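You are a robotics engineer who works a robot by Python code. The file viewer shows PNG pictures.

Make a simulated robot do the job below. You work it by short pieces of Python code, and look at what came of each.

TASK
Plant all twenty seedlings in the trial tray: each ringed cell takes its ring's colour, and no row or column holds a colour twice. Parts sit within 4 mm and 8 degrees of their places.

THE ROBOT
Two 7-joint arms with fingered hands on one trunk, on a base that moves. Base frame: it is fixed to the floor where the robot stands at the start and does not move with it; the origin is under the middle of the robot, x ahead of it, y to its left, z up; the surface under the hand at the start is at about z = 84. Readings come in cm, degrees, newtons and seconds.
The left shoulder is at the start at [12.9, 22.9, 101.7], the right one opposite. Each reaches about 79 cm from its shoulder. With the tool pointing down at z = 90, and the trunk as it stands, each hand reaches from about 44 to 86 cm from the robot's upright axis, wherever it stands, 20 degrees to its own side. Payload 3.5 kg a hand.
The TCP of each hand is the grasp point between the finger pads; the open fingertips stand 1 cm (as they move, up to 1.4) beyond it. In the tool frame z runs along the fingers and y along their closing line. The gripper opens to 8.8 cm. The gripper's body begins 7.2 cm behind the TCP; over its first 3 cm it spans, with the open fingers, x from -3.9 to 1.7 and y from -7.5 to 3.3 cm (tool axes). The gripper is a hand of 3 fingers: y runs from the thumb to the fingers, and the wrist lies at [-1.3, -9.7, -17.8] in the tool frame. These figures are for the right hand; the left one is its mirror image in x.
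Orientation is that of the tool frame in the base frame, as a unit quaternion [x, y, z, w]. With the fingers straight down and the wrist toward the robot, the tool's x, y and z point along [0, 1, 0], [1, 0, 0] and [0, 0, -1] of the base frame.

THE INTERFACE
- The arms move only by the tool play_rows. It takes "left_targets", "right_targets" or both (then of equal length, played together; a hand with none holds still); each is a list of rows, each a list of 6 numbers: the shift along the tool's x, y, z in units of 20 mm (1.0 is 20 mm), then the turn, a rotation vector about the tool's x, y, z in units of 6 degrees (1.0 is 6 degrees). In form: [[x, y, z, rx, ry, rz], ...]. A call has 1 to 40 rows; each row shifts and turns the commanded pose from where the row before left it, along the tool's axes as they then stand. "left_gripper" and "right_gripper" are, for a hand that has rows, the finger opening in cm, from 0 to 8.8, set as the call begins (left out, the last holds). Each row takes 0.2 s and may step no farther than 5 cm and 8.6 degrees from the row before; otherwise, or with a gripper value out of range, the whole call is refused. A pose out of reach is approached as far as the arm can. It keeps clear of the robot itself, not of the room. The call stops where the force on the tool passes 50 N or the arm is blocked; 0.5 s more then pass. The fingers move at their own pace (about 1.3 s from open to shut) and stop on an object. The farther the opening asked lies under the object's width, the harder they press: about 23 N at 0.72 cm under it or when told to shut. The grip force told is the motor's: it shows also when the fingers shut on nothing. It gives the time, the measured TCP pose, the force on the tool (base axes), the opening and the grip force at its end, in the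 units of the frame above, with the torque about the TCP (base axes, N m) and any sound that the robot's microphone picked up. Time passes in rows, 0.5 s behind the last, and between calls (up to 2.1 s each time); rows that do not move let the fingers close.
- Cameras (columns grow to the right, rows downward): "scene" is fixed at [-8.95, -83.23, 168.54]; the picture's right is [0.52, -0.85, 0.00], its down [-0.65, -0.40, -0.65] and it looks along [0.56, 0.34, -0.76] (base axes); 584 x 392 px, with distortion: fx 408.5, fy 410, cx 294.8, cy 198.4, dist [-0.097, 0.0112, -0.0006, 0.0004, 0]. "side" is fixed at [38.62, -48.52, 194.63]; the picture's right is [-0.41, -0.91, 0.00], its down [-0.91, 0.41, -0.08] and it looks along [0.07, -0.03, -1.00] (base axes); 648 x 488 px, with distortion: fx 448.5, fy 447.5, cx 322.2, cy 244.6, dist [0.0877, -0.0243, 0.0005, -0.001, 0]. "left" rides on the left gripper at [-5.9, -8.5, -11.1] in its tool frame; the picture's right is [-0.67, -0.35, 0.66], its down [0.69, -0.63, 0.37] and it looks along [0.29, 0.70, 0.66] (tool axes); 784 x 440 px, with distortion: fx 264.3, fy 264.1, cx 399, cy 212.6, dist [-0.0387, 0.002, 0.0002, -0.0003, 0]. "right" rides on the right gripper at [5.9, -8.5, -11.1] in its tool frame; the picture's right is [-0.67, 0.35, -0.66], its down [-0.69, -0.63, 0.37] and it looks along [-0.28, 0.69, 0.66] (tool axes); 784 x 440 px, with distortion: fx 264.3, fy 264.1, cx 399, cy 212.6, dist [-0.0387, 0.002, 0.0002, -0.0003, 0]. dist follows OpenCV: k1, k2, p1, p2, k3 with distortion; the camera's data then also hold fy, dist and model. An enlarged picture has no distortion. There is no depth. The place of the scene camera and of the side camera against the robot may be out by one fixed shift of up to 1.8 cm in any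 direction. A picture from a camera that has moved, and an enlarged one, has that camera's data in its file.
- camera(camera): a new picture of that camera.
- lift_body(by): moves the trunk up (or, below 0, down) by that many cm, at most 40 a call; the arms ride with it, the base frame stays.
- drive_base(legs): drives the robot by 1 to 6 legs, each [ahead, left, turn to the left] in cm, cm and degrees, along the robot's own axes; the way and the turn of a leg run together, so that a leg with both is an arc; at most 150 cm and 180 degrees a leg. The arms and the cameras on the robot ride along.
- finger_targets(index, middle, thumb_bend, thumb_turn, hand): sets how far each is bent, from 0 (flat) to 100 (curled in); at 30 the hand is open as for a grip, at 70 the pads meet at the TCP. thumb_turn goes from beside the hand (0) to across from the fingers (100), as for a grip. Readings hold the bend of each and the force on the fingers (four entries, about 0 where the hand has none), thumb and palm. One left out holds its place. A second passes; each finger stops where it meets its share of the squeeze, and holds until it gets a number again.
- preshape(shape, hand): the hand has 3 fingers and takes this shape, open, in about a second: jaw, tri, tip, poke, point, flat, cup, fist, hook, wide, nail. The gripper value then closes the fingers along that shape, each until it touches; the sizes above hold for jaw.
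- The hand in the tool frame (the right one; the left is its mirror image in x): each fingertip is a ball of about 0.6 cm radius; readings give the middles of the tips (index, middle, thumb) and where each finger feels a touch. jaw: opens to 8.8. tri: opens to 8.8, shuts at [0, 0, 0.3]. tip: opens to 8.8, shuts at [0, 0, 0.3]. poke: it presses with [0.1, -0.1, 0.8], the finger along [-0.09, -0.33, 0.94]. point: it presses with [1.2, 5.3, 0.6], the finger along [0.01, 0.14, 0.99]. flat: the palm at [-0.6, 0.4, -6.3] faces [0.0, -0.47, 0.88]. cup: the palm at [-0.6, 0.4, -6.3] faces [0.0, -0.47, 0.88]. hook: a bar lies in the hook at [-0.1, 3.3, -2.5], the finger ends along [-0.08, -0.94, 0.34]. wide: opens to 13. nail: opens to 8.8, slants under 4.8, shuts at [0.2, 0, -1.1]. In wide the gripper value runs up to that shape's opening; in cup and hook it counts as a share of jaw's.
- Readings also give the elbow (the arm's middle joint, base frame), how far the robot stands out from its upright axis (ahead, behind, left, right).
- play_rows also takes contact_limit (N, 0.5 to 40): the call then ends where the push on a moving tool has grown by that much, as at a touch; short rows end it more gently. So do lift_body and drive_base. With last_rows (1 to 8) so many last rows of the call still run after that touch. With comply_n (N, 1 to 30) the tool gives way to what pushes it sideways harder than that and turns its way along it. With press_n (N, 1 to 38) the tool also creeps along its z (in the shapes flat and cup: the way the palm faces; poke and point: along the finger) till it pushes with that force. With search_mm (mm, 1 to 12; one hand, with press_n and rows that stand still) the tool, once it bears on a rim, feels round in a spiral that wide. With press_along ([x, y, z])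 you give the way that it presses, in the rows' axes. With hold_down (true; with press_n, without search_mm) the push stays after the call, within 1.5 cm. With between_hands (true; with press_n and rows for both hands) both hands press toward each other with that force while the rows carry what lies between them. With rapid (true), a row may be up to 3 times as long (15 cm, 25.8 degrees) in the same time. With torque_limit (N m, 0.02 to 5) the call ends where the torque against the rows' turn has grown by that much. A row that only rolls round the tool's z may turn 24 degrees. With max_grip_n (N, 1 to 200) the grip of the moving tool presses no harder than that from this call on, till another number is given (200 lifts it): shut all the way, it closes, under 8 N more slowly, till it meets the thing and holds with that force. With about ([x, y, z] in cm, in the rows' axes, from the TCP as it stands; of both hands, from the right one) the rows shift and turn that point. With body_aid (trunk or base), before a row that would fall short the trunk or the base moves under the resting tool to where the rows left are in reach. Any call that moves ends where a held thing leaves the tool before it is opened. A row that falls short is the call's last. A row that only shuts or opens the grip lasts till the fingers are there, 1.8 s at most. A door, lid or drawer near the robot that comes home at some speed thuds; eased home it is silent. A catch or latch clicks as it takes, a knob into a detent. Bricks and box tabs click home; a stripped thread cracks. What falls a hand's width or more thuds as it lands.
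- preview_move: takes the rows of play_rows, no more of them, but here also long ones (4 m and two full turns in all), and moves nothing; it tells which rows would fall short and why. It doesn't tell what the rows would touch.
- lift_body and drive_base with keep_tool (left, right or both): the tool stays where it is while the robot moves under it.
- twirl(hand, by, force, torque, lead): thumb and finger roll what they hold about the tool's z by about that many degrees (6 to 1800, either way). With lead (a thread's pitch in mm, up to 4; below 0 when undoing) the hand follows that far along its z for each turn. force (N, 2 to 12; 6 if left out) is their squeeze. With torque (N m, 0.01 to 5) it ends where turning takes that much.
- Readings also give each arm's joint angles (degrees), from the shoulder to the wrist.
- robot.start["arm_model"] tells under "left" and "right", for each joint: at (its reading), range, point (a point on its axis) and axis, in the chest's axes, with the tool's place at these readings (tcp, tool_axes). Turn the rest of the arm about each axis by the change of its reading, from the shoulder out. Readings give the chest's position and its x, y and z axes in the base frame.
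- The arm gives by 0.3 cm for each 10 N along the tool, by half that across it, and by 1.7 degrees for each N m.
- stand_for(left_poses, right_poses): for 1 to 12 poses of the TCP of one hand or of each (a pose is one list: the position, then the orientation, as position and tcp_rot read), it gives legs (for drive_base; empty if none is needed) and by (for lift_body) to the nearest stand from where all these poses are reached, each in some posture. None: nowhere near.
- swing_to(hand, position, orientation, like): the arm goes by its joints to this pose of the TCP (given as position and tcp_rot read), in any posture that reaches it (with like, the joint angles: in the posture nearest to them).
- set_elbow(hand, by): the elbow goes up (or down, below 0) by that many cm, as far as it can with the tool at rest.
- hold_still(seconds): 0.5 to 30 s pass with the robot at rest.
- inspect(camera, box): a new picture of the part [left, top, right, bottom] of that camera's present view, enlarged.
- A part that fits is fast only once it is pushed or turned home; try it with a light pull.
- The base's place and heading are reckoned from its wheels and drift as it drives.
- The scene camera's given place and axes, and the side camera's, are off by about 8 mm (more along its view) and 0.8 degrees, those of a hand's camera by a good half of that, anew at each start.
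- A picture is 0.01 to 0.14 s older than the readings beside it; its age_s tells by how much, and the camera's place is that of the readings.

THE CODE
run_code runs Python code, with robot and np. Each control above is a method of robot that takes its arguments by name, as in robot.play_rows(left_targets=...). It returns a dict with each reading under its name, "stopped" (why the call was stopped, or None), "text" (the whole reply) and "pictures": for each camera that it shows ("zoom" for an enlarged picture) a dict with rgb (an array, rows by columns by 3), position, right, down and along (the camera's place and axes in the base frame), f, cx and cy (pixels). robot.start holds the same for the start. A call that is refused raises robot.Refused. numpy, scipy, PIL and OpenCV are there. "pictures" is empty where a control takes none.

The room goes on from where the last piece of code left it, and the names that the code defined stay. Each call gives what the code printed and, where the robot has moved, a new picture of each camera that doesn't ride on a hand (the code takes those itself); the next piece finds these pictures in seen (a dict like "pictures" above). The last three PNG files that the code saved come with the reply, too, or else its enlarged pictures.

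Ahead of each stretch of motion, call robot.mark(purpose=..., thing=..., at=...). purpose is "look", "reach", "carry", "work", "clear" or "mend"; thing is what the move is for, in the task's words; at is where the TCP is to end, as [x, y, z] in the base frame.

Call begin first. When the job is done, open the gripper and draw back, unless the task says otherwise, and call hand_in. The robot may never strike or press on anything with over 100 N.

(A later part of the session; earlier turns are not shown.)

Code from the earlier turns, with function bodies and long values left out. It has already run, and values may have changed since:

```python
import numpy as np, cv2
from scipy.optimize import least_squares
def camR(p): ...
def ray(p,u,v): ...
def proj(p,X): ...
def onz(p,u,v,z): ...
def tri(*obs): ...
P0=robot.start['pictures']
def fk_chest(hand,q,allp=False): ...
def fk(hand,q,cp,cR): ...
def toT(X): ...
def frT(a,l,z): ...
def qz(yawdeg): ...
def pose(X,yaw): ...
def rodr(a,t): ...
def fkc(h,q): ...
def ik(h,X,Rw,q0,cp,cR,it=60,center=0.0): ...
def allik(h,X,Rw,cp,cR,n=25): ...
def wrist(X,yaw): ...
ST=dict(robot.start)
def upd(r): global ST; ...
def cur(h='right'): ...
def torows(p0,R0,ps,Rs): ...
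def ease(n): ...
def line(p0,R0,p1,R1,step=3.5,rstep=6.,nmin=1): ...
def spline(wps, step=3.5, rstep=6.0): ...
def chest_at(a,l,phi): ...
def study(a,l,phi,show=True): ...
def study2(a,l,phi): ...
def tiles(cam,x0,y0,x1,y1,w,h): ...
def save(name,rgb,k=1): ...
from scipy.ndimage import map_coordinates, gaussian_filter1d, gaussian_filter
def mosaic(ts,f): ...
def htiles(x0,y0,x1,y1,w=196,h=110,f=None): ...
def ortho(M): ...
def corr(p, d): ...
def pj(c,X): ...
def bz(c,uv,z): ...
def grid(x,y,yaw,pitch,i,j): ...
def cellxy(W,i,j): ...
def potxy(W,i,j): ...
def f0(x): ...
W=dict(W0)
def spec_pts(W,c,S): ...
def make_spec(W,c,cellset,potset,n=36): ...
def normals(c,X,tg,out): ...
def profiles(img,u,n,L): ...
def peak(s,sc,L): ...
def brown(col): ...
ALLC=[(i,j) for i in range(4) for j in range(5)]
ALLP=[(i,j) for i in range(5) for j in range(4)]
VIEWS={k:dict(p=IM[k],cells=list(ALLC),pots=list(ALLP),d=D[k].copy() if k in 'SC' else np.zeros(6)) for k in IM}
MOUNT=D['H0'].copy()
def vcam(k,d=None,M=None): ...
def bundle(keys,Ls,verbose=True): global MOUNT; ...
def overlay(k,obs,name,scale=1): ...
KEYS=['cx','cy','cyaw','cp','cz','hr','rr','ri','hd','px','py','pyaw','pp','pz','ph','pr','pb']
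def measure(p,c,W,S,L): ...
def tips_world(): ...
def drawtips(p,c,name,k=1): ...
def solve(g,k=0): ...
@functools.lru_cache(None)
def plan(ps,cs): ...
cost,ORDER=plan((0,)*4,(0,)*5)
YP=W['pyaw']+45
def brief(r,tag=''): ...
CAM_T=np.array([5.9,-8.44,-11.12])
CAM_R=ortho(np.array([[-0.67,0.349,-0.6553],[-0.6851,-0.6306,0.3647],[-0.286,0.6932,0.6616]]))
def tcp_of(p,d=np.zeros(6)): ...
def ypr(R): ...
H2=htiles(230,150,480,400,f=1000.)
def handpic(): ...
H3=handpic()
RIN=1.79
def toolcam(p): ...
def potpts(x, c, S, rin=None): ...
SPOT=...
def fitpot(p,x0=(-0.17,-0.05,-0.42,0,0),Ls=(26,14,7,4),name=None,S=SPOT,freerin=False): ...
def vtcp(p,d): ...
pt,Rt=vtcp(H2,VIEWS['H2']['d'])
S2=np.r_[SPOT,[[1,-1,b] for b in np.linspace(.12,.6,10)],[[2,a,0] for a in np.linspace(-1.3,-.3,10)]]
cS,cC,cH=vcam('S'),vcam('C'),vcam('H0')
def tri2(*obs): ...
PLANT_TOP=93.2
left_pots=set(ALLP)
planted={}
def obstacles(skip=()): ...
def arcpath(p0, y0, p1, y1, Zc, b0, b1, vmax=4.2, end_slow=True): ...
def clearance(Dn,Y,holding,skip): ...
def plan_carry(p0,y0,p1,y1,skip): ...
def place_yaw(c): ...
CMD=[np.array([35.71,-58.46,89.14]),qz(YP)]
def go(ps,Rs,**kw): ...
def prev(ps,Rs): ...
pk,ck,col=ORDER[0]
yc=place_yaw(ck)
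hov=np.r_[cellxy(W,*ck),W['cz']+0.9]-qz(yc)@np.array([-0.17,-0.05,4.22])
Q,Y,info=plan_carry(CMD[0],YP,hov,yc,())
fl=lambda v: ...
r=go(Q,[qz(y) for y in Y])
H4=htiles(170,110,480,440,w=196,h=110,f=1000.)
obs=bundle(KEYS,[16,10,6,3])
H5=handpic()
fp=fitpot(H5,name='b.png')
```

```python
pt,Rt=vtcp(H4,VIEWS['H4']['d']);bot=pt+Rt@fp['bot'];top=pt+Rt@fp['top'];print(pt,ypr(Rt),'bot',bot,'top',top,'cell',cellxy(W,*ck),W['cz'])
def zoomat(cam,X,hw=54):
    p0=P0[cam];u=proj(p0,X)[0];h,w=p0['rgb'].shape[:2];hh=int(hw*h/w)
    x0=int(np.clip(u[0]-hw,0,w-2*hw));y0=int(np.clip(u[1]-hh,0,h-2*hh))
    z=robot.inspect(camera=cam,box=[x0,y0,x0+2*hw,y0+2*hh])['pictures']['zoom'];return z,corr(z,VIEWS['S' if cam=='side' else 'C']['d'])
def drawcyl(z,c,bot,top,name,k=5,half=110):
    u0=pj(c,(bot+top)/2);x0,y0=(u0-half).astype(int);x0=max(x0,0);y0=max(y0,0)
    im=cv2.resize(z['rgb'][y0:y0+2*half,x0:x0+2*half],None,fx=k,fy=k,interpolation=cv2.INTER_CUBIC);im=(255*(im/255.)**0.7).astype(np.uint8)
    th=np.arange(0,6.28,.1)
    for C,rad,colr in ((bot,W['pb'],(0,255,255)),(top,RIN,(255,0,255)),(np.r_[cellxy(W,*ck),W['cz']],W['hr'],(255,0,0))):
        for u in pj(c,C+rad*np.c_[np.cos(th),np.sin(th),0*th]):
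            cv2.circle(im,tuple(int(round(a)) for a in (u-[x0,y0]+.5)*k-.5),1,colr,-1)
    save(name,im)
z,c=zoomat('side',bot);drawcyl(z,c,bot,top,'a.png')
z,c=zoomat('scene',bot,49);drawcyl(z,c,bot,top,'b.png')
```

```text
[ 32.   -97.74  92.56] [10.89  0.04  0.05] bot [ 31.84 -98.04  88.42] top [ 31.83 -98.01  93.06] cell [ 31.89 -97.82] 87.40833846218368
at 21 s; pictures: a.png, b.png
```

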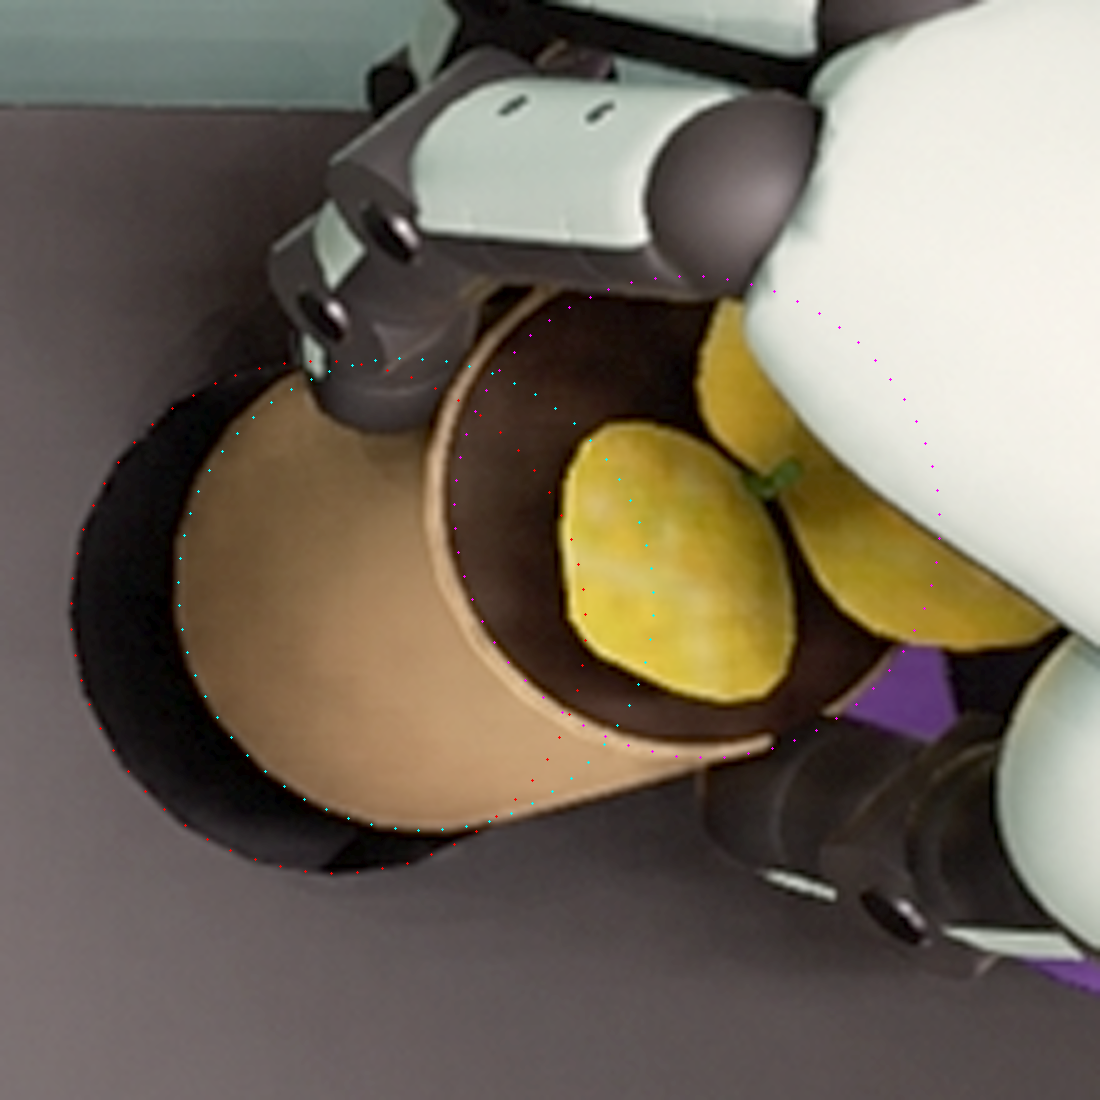

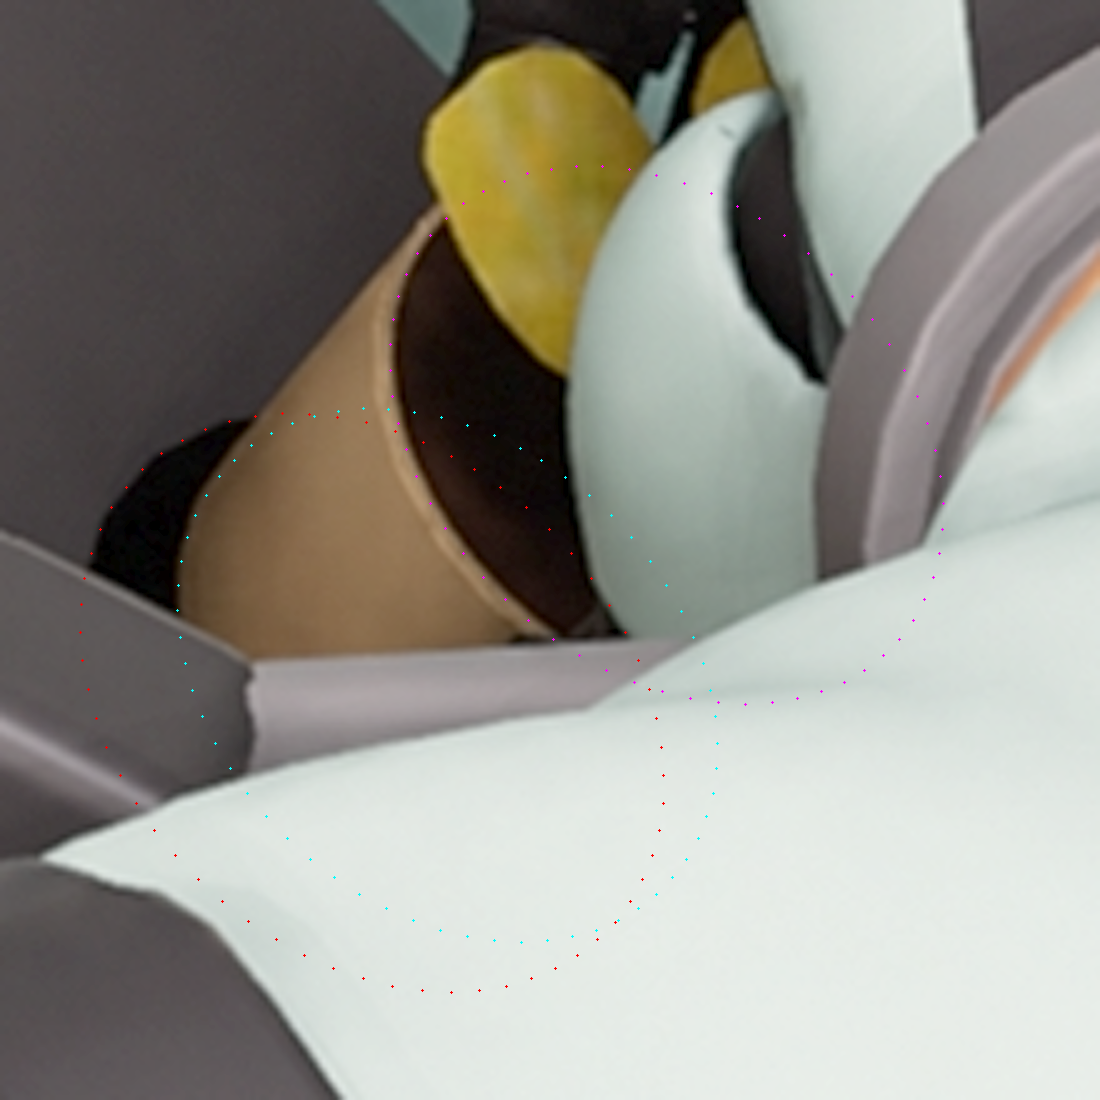

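```python
SSIDE=np.array([[0,a,0] for a in np.linspace(-1.2,1.2,25)]+[[2,a,0] for a in np.linspace(-1.3,1.3,27)])
def potedges(p,c,x,S,L):
    X,tg,out=potpts(x,c,S);u,n=normals(c,X,tg,out);t=S[:,0].astype(int)
    s,pr=profiles(p['rgb'],u,n,L+4);d=gaussian_filter1d(pr,1.8,axis=1,order=1)*2
    inn=np.roll(pr,7,axis=1)
    isb=lambda q:(q[...,0]>q[...,1]*1.06)&(q[...,1]>q[...,2]*1.06)&(q[...,0]<q[...,1]*2.0)&(q[...,0]<215)&(q[...,2]>q[...,1]*0.35)
    sc=np.where((t==2)[:,None],d[...,0]*(inn.mean(2)<75)*isb(np.roll(pr,-2,axis=1)),np.linalg.norm(d,axis=2)*np.where(isb(inn),1,0.0))
    off,st,ok,k=peak(s,sc,L);ok&=st>np.where(t==2,5,2.5);return S[ok],(u+off[:,None]*n)[ok],n[ok]
def fitjoint(views,x0,Ls=(8,5,3)):
    x=np.array(x0,float)
    for L in Ls:
        ob=[potedges(p,c,x,S,L) for p,c,S,w in views]
        def res(y): return [np.sum((pj(v[1],potpts(y,v[1],o[0])[0])-o[1])*o[2],1) if len(o[0]) else np.zeros(0) for v,o in zip(views,ob)]
        def f(y): return np.concatenate([v[3]*np.sign(e)*np.sqrt(np.log1p((e/0.8)**2))*0.8 for v,e in zip(views,res(y))]+[y[3:5]/2.5])
        x=least_squares(f,x).x
    ax=cv2.Rodrigues(np.radians([x[3],x[4],0.]))[0][:,2]
    return dict(x=x,top=x[:3],bot=x[:3]+ax*W['ph'],ax=ax,n=[[int(((np.abs(e)<1.5)&(o[0][:,0]==a)).sum()) for a in range(3)] for e,o in zip(res(x),ob)],med=[round(float(np.median(e)),2) if len(e) else None for e in res(x)])
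def intool(c,pt,Rt): return (Rt.T@(c[0]-pt),c[1]@Rt)+tuple(c[2:])
z,c=zoomat('side',bot)
fj=fitjoint([(H5,toolcam(H5),SPOT,1.),(z,intool(c,pt,Rt),SSIDE,2.)],fp['x']);print(fj)
bot=pt+Rt@fj['bot'];top=pt+Rt@fj['top'];drawcyl(z,c,bot,top,'a.png');print(bot,top,cellxy(W,*ck))
def insert_rows(dxy,gap,depth):
    # gap: pot foot above tray top; returns offsets
    zs=[0.45*gap,0.75*gap];zz=zs[-1]
    while zz<gap+0.5: zz+=0.25;zs.append(zz)
    n=int(np.ceil((gap+depth-0.3-zz)/0.48));zs+=list(np.linspace(zz,gap+depth-0.3,n+1)[1:]);zs+=[gap+depth-0.1,gap+depth]
    fr=[0.75,1.]+[1.]*(len(zs)-2);return [np.r_[dxy*a,-z] for a,z in zip(fr,zs)]
dxy=cellxy(W,*ck)-bot[:2];print('dxy',dxy)
if np.abs(dxy).max()<0.4:
    offs=insert_rows(dxy,bot[2]-W['cz'],W['hd']+0.0);p0=CMD[0].copy()
    r=go([p0+o for o in offs],[CMD[1]]*len(offs),contact_limit=4);brief(r);print(r['right_fingertips'],r.get('right_touch'),CMD[0]);print(r['text'][:200])
    H6=htiles(170,110,480,440,w=196,h=110,f=1000.);save('b.png',H6['rgb']);print(tcp_of(H6)[0])
```

```text
{'x': array([-0.27, -0.13, -0.39,  0.76, -0.53]), 'top': array([-0.27, -0.13, -0.39]), 'bot': array([-0.32, -0.19,  4.25]), 'ax': array([-0.01, -0.01,  1.  ]), 'n': [[18, 15, 24], [25, 0, 27]], 'med': [-0.16, -0.02]}
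[ 31.88 -98.08  88.32] [ 31.93 -98.03  92.95] [ 31.89 -97.82]
dxy [0.01 0.26]
 t 24.6 stop stopped in row 12 (right hand): the force on the tool changed by as much as was asked; the commanded pose now lies on the row's line, as far along as the tool got pos [31.83, -97.46, 89.2] q [0.637, 0.771, 0.0, -0.001] F [1.2, 0.4, 1.1] w 3.1 g 7.5 ff [4.4, 3.4, 0.0, 0.0, 7.3, 0.0] j [-4, 73, 33, 57, 122, -89, -29] elb [ 37. -71. 105.]
[[0.49, 1.93, 0.31], [-0.94, 2.13, 0.27], [-0.01, -2.25, 0.26]] [[0.27, 1.66, 0.29], [-0.87, 1.74, 0.28], [-0.07, -1.79, 0.24]] [ 31.85 -97.37  88.91]
clock: 24.6
left_position: [31.28, 16.31, 112.24]
left_tcp_rot: [0.709, 0.705, 0.002, -0.002]
left_force: [0.5, 0.5, 0.4]
left_wrist_torque: [0.02, 0.02, 0.0]
left_gripper_width: 8.77
left_grasp_force
[ 31.89 -97.37  89.08]
at 25 s; pictures: scene, side, a.png, b.png
```

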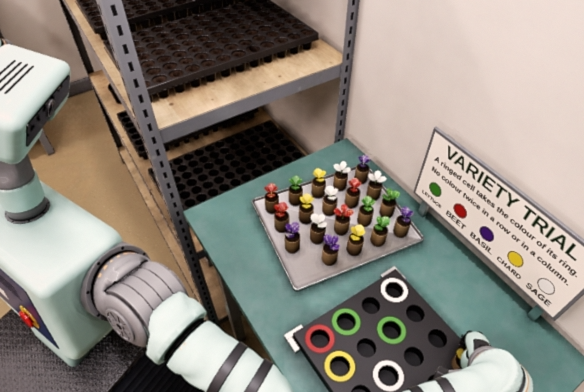

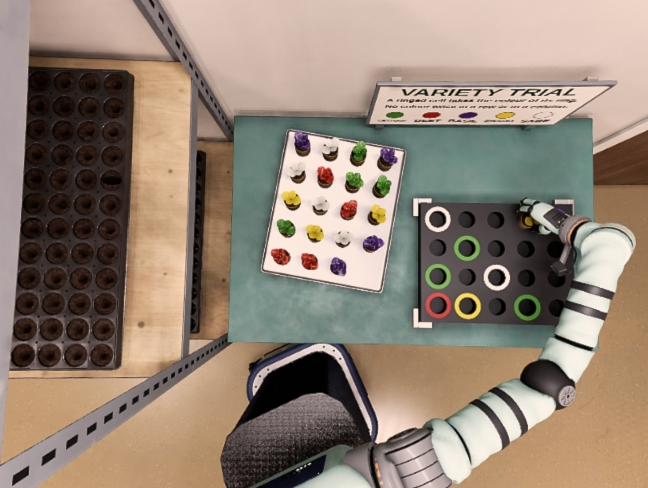

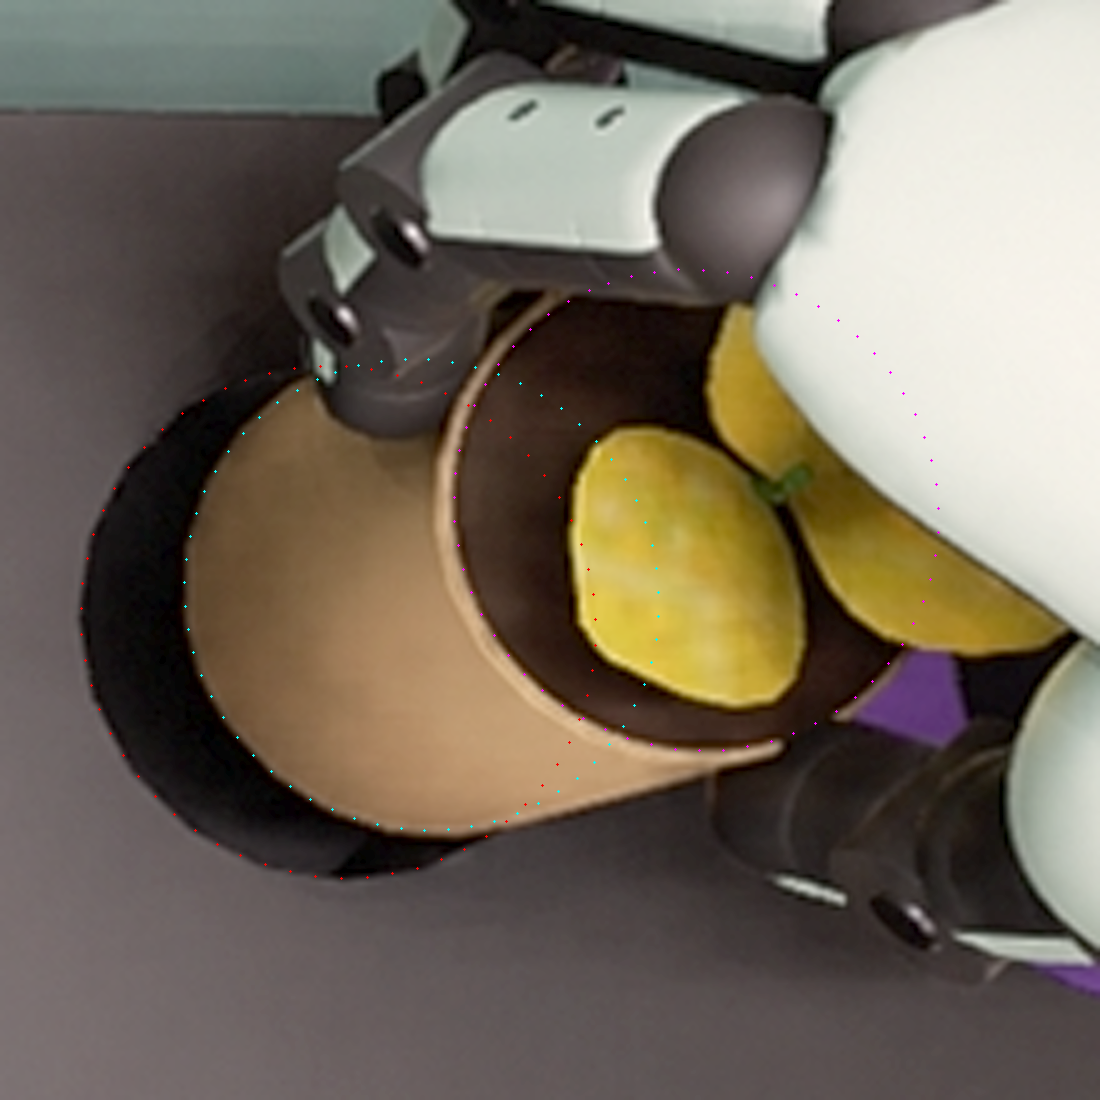

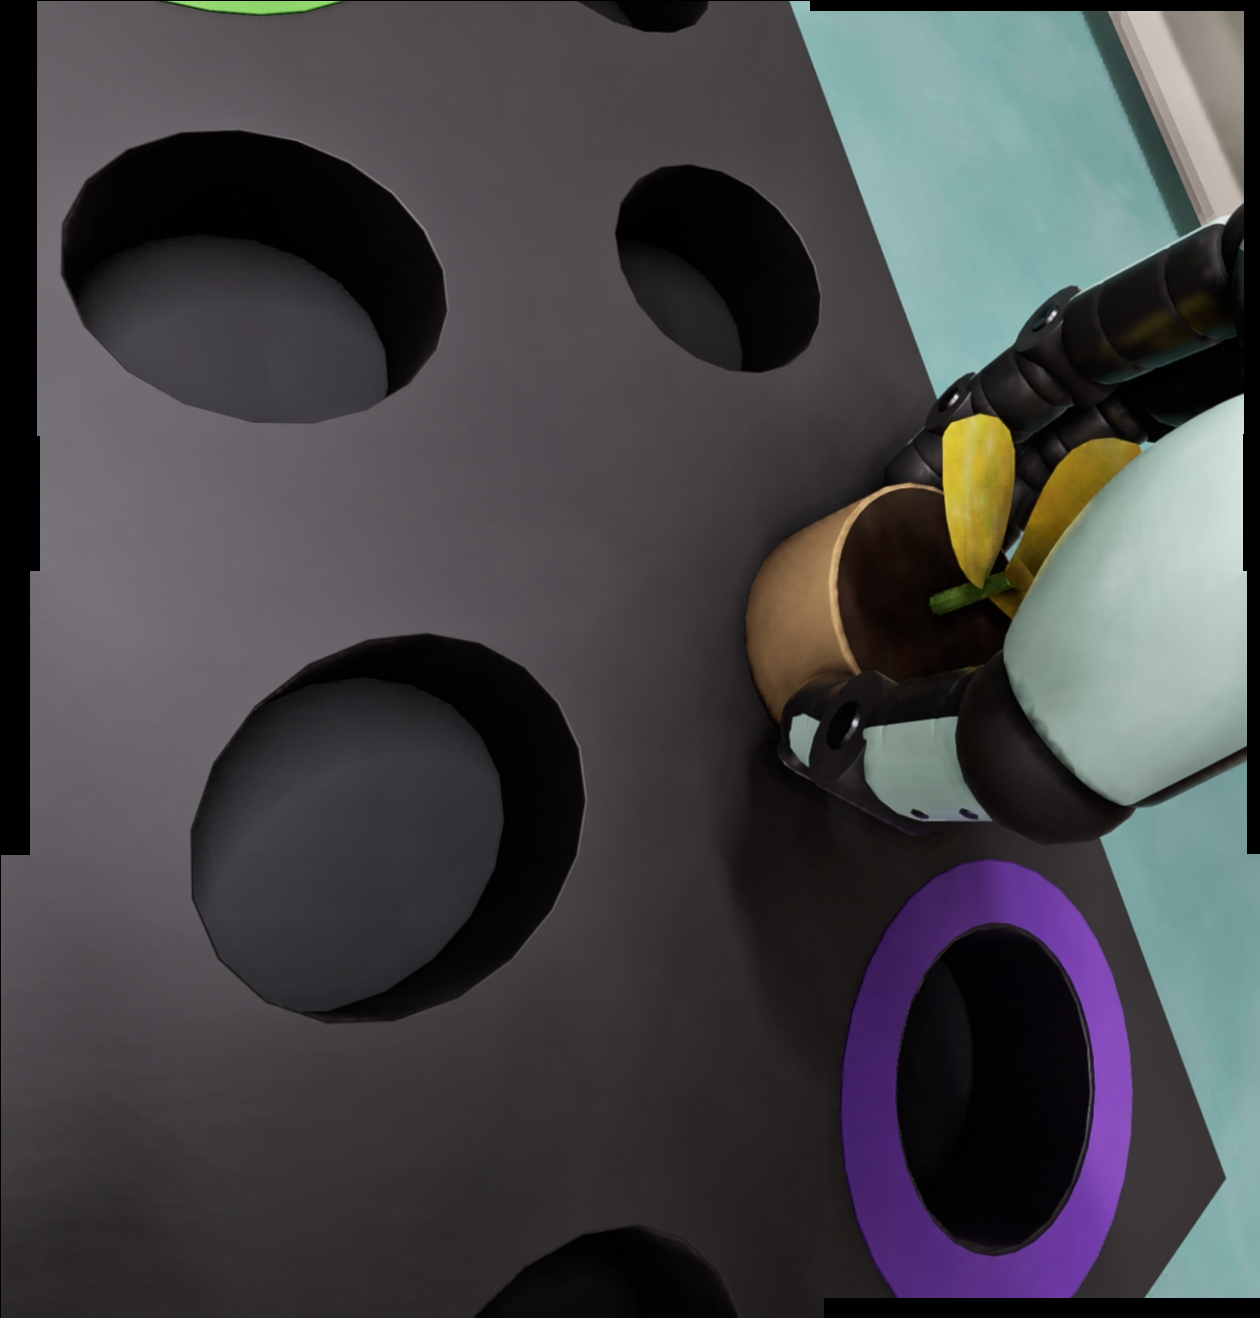

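```python
import re
def cmd_est():
    t=robot.preview_move(right_targets=[[0]*6])['text'];tips=np.array(eval(re.search(r'\[\[.*\]\]',t).group(0)))
    return (tips-np.array(ST['right_fingertips'])@CMD[1].T).mean(0)
def hullmask(c,pts_list,u,pad):
    bad=np.zeros(len(u),bool)
    for P in pts_list:
        if ((P-c[0])@c[1][2]).min()<2: continue
        h=cv2.convexHull(pj(c,P).astype(np.float32));bad|=np.array([cv2.pointPolygonTest(h,(float(a),float(b)),True)>-pad for a,b in u],bool)
    return bad
TH12=np.arange(12)*np.pi/6
def cyl(xy,z0,z1,r0,r1): return np.r_[np.c_[xy[0]+r0*np.cos(TH12),xy[1]+r0*np.sin(TH12),0*TH12+z0],np.c_[xy[0]+r1*np.cos(TH12),xy[1]+r1*np.sin(TH12),0*TH12+z1]]
def locate(p,cellset,potset,Ls=(16,8,4,3),held=None,name=None):
    d=np.zeros(6)
    for L in Ls:
        c=corr(p,MOUNT+d);S=make_spec(W,c,cellset,potset,n=48)
        if len(S)==0: return d,0,0
        keep=np.array([not(s[0] in(1,2,3) and (int(s[1]),int(s[2])) in planted) and not(s[0]==4) for s in S]);S=S[keep]
        S,m,n=measure(p,c,W,S,L)
        occ=[cyl(cellxy(W,*k),W['cz'],PLANT_TOP,2.0,2.5) for k in planted]
        if held is not None: occ.append(cyl(held,W['cz']+0.8,PLANT_TOP+3.5,1.95,2.3))
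        if len(S):
            k=~(hullmask(c,occ,m,4)&(S[:,0]<4));S,m,n=S[k],m[k],n[k]
        if len(S)<8: return d,len(S),0
        res=lambda y:np.sum((pj(corr(p,MOUNT+y),spec_pts(W,corr(p,MOUNT+y),S)[0])-m)*n,1);fs=max(1.,L/5)
        d=least_squares(lambda y:np.r_[(lambda e:np.sign(e)*np.sqrt(np.log1p((e/fs)**2))*fs*0.6)(res(y)),y/[.1,.1,.1,.12,.12,.12]],d).x
    e=res(d)
    if name:
        im=p['rgb'].copy()
        for u,a in zip(m,e):cv2.circle(im,tuple(int(round(b)) for b in u),2,(255,0,255) if abs(a)<2 else (0,255,255),-1)
        save(name,im)
    return d,int((np.abs(e)<2).sum()),round(float(np.median(np.abs(e))),2)
NAME=dict(W='white',R='red',G='green',Y='yellow',P='purple')
POT_IN_TOOL=np.array([-0.2,-0.02,0]);OPEN=6.0
def pick_yaw(k): return W['pyaw']+{(0,0):42}.get(k,48)
def yaw_now(): return float(ypr(CMD[1])[0])
def plan_reach(p0,y0,p1,y1,skip):
    for Zc in (95.5,96.2,97):
        for b0 in ((3,7),(2.5,4),(2,3),(1.2,2)):
            for b1 in ((3,6),(2.5,4),(2,3),(1.2,2)):
                Q,Y,Dn,YD=arcpath(p0,y0,p1,y1,Zc,b0,b1)
                # the released and the next plant: fingers may only pass them on the vertical stretches
                far=(np.linalg.norm(Dn[:,:2]-p0[:2],axis=1)>0.25)&(np.linalg.norm(Dn[:,:2]-p1[:2],axis=1)>0.25)
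                m=min(clearance(Dn[far],YD[far],False,()),clearance(Dn,YD,False,skip))
                if m>0.35: return Q,Y,(Zc,b0,b1,round(m,2))
    return Q,Y,('tight',round(m,2))
def release(col,ck):
    robot.mark(purpose='clear',thing=NAME[col]+' seedling',at=fl(CMD[0]))
    r=upd(robot.play_rows(right_targets=[[0]*6],right_gripper=OPEN));planted[ck]=col;return r
def reach(pk,col,lastc):
    y=pick_yaw(pk);tg=np.r_[potxy(W,*pk),W['pz']+W['ph']-0.40]-qz(y)@POT_IN_TOOL
    Q,Y,info=plan_reach(CMD[0],yaw_now(),tg,y,(('p',pk),('c',lastc)));Rs=[qz(a) for a in Y]
    pv=prev(Q,Rs);print('reach',pk,col,info,len(Q),pv.split('\n')[0])
    assert pv.startswith('every') and info[0]!='tight'
    robot.mark(purpose='reach',thing=NAME[col]+' seedling',at=fl(tg))
    r=go(Q,Rs);brief(r);assert not r['stopped'];return tg
ce=cmd_est();print('cmd',ce,CMD[0]);CMD[0][2]=ce[2]
d,n,me=locate(H6,ALLC,[],held=cellxy(W,*ck));print(vtcp(H6,d)[0],n,me)
r=release(col,ck);brief(r)
lastc=ck;pk,ck,col=ORDER[1]
tg=reach(pk,col,lastc);print(tg,cmd_est())
H=htiles(230,150,480,400,f=1000.);d,n,me=locate(H,[],sorted(left_pots),name='a.png');pt,Rt=vtcp(H,d);print(pt,ypr(Rt),n,me,d,'pot in tool',Rt.T@(np.r_[potxy(W,*pk),W['pz']+W['ph']]-pt))
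z,c=zoomat('side',np.r_[cellxy(W,*lastc),88]);save('b.png',z['rgb'],1.5)
```

```text
cmd [ 31.88 -97.46  89.11] [ 31.85 -97.37  88.91]
[ 31.95 -97.35  89.2 ] 254 0.54
 t 26.1 stop None pos [31.92, -97.44, 89.08] q [0.637, 0.771, -0.001, -0.001] F [0.1, 0.0, -0.1] w 5.94 g 0.2 ff [0.1, 0.1, 0.0, 0.0, 0.1, 0.0] j [-4, 73, 33, 57, 122, -89, -29] elb [ 37. -71. 105.]
reach (4, 2) P (95.5, (2, 3), (2.5, 4), np.float64(0.35)) 20 every row is in reach
 t 31.1 stop None pos [39.75, -52.8, 89.25] q [0.619, 0.785, 0.001, 0.0] F [-0.3, 0.8, 0.8] w 5.97 g 0.1 ff [0.0, 0.0, 0.0, 0.0, 0.0, 0.1] j [27, 81, -26, 135, 72, -75, 71] elb [ 45. -66. 108.]
[ 39.66 -52.81  89.11] [ 39.69 -52.93  89.13]
[ 39.75 -52.82  89.17] [13.52  0.09  0.07] 57 0.25 [ 0.1   0.07  0.06 -0.   -0.07  0.07] pot in tool [-0.18 -0.11 -0.34]
at 31 s; pictures: scene, side, a.png, b.png
```

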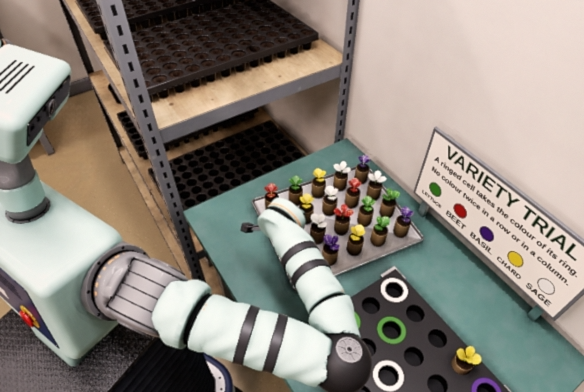

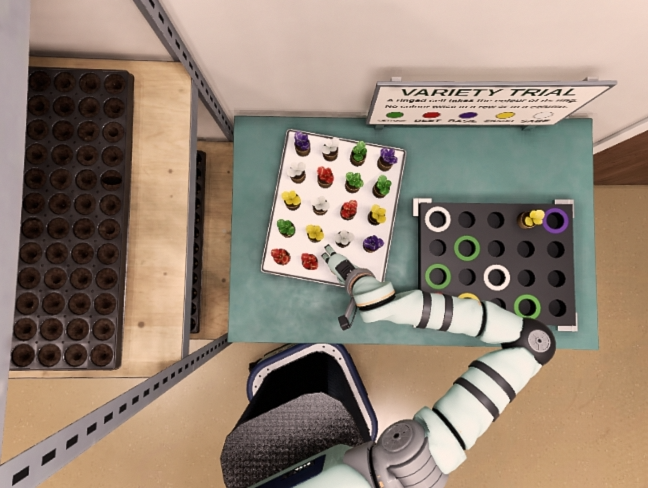

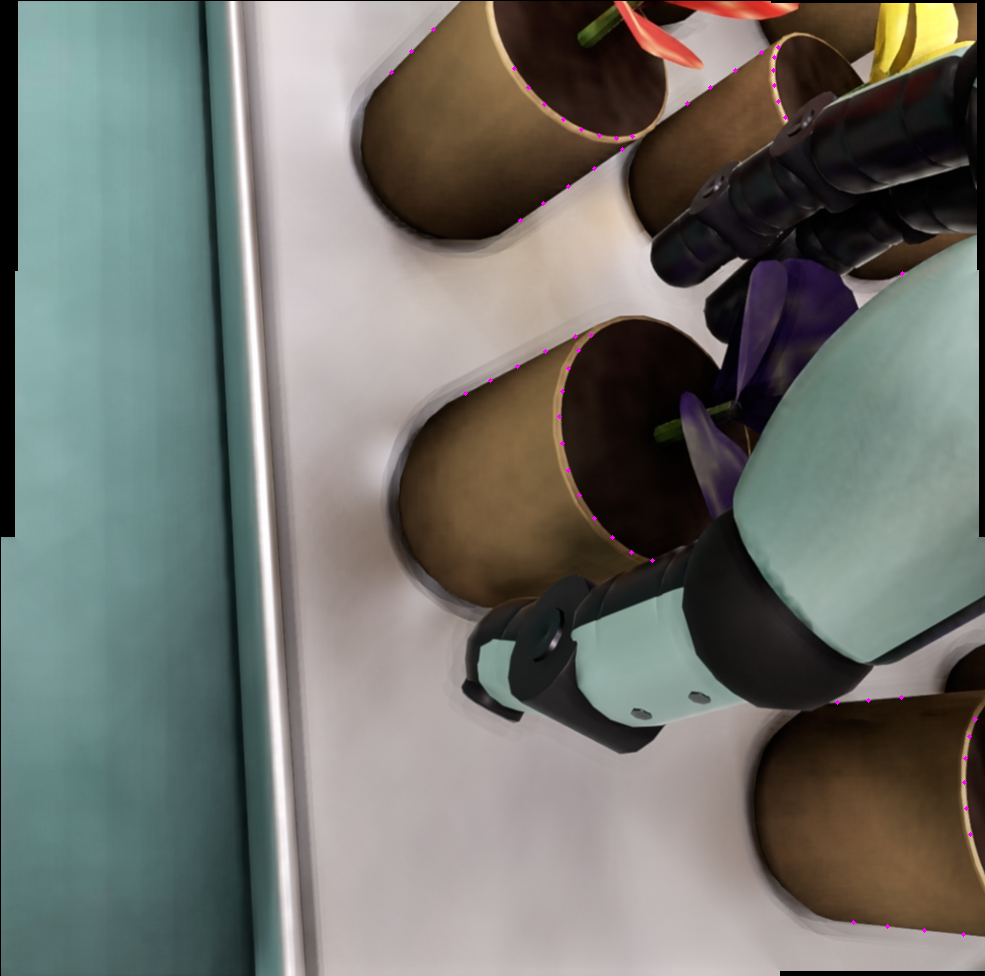

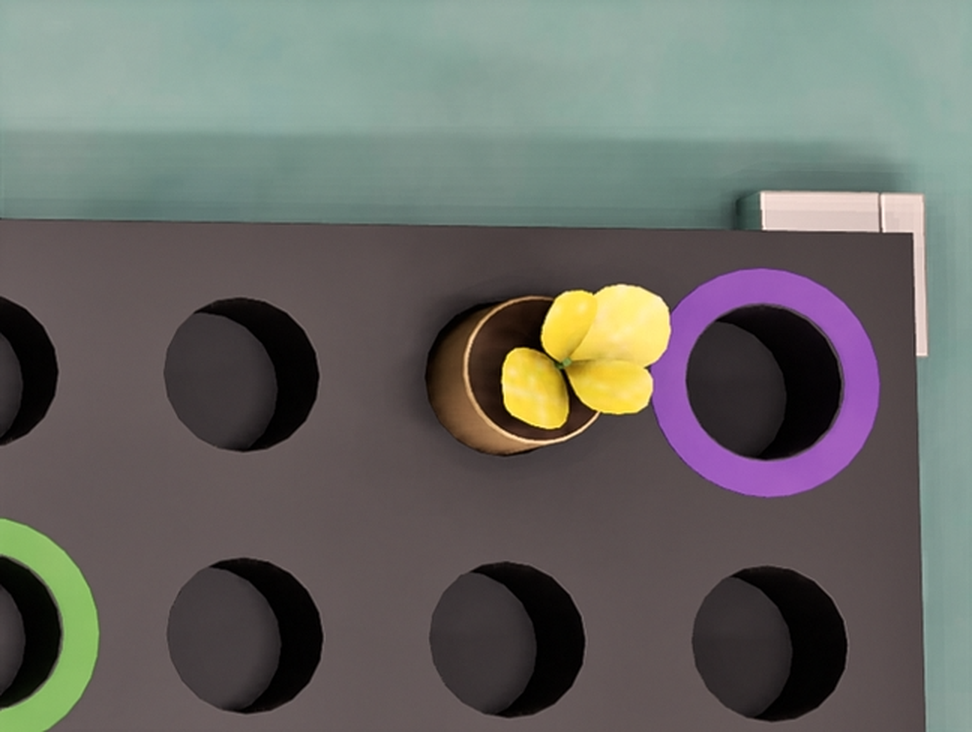

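```python
FOOT=np.array([-0.27,-0.15,4.25])
def check_pick(pk):
    H=htiles(230,150,480,400,f=1000.);d,n,me=locate(H,[],sorted(left_pots),name='a.png');pt,Rt=vtcp(H,d)
    x=Rt.T@(np.r_[potxy(W,*pk),W['pz']+W['ph']]-pt);print('  pot in tool',x,'n',n,me,'tcp',pt,ypr(Rt))
    assert abs(x[0]+0.2)<0.3 and abs(x[1])<0.35 and -0.7<x[2]<-0.15,'pot off centre';return x
def grip(pk,col):
    robot.mark(purpose='reach',thing=NAME[col]+' seedling (close the fingers)',at=fl(CMD[0]))
    r=upd(robot.play_rows(right_targets=[[0]*6],right_gripper=0,max_grip_n=8));ff=r['right_finger forces']
    print('  grip w',r['right_gripper_width'],'ff',ff,'touch',r.get('right_touch'))
    assert 2.8<r['right_gripper_width']<3.8 and ff[4]>3 and ff[0]+ff[1]>3,'bad grip';left_pots.discard(pk)
def carry(ck,col):
    yc=place_yaw(ck);hov=np.r_[cellxy(W,*ck),W['cz']+0.9]-qz(yc)@FOOT
    Q,Y,info=plan_carry(CMD[0],yaw_now(),hov,yc,());Rs=[qz(a) for a in Y];pv=prev(Q,Rs);print('carry',ck,col,info,len(Q),pv.split('\n')[0])
    assert pv.startswith('every') and info[0]!='tight'
    robot.mark(purpose='carry',thing=NAME[col]+' seedling',at=fl(hov-[0,0,3.45]))
    r=go(Q,Rs);brief(r);assert not r['stopped']
def aim(ck,z0=-0.39):
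    global H4,H5,fj,zside,cside
    H4=htiles(170,110,480,440,w=196,h=110,f=1000.);d,n,me=locate(H4,ALLC,[],held=cellxy(W,*ck),name='a.png');pt,Rt=vtcp(H4,d)
    H5=handpic();fp=fitpot(H5,x0=(-0.25,-0.15,z0,0,0),name='b.png')
    x0=fp['x'].copy();x0[:3]+=0.12*np.array([-0.38,0.55,0.74])
    zside,cside=zoomat('side',pt+Rt@fp['bot'])
    fj=fitjoint([(H5,toolcam(H5),SPOT,1.),(zside,intool(cside,pt,Rt),SSIDE,2.)],x0)
    bot=pt+Rt@fj['bot'];top=pt+Rt@fj['top'];drawcyl(zside,cside,bot,top,'c.png',k=4)
    dxy=cellxy(W,*ck)-(0.8*bot+0.2*top)[:2];tilt=np.degrees((top-bot)[:2]/W['ph'])
    print('  tray n',n,me,'tcp-cmd',pt-CMD[0],ypr(Rt),'| hand',fp['x'],fp['n'],'| joint',fj['x'],fj['n'],'| dxy',dxy,'tilt',tilt,'gap',round(bot[2]-W['cz'],2))
    ok=n>25 and me<1.2 and sum(fj['n'][0])>40 and np.abs(dxy).max()<0.5 and np.abs(tilt).max()<3 and np.linalg.norm(fj['bot']-fp['bot'])<0.35
    return dxy,bot[2]-W['cz'],ok,pt
xin=check_pick(pk);grip(pk,col);carry(ck,col);dxy,gap,ok,pt=aim(ck,xin[2]);print(ok)
```

```text
pot in tool [-0.18 -0.11 -0.34] n 57 0.25 tcp [ 39.75 -52.82  89.17] [13.52  0.09  0.07]
  grip w 3.15 ff [1.4, 2.6, 0.0, 0.0, 4.0, 0.0] touch [[0.27, 1.49, 0.37], [-0.75, 1.66, 0.34], [0.06, -2.09, 0.29]]
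carry (0, 4) P (98.5, (5, 5), (3, 3), np.float64(0.79)) 22 every row is in reach
 t 38.6 stop None pos [29.28, -103.85, 92.55] q [0.736, 0.677, -0.001, 0.002] F [-0.7, -0.4, -0.6] w 3.09 g 7.7 ff [3.5, 4.6, 0.1, 0.0, 7.9, 0.0] j [3, 75, 42, 44, 110, -93, -23] elb [ 39. -70. 106.]
  tray n 165 0.55 tcp-cmd [ 0.14 -0.09  0.  ] [-4.7   0.1  -0.08] | hand [-0.05 -0.32 -0.46 -0.14  0.05] [24, 16, 30] | joint [-0.08 -0.26 -0.39  0.25 -0.02] [[18, 16, 26], [25, 0, 27]] | dxy [-0.04 -0.11] tilt [0.15 0.08] gap 0.91
True
at 39 s; pictures: scene, side, a.png, b.png, c.png
```

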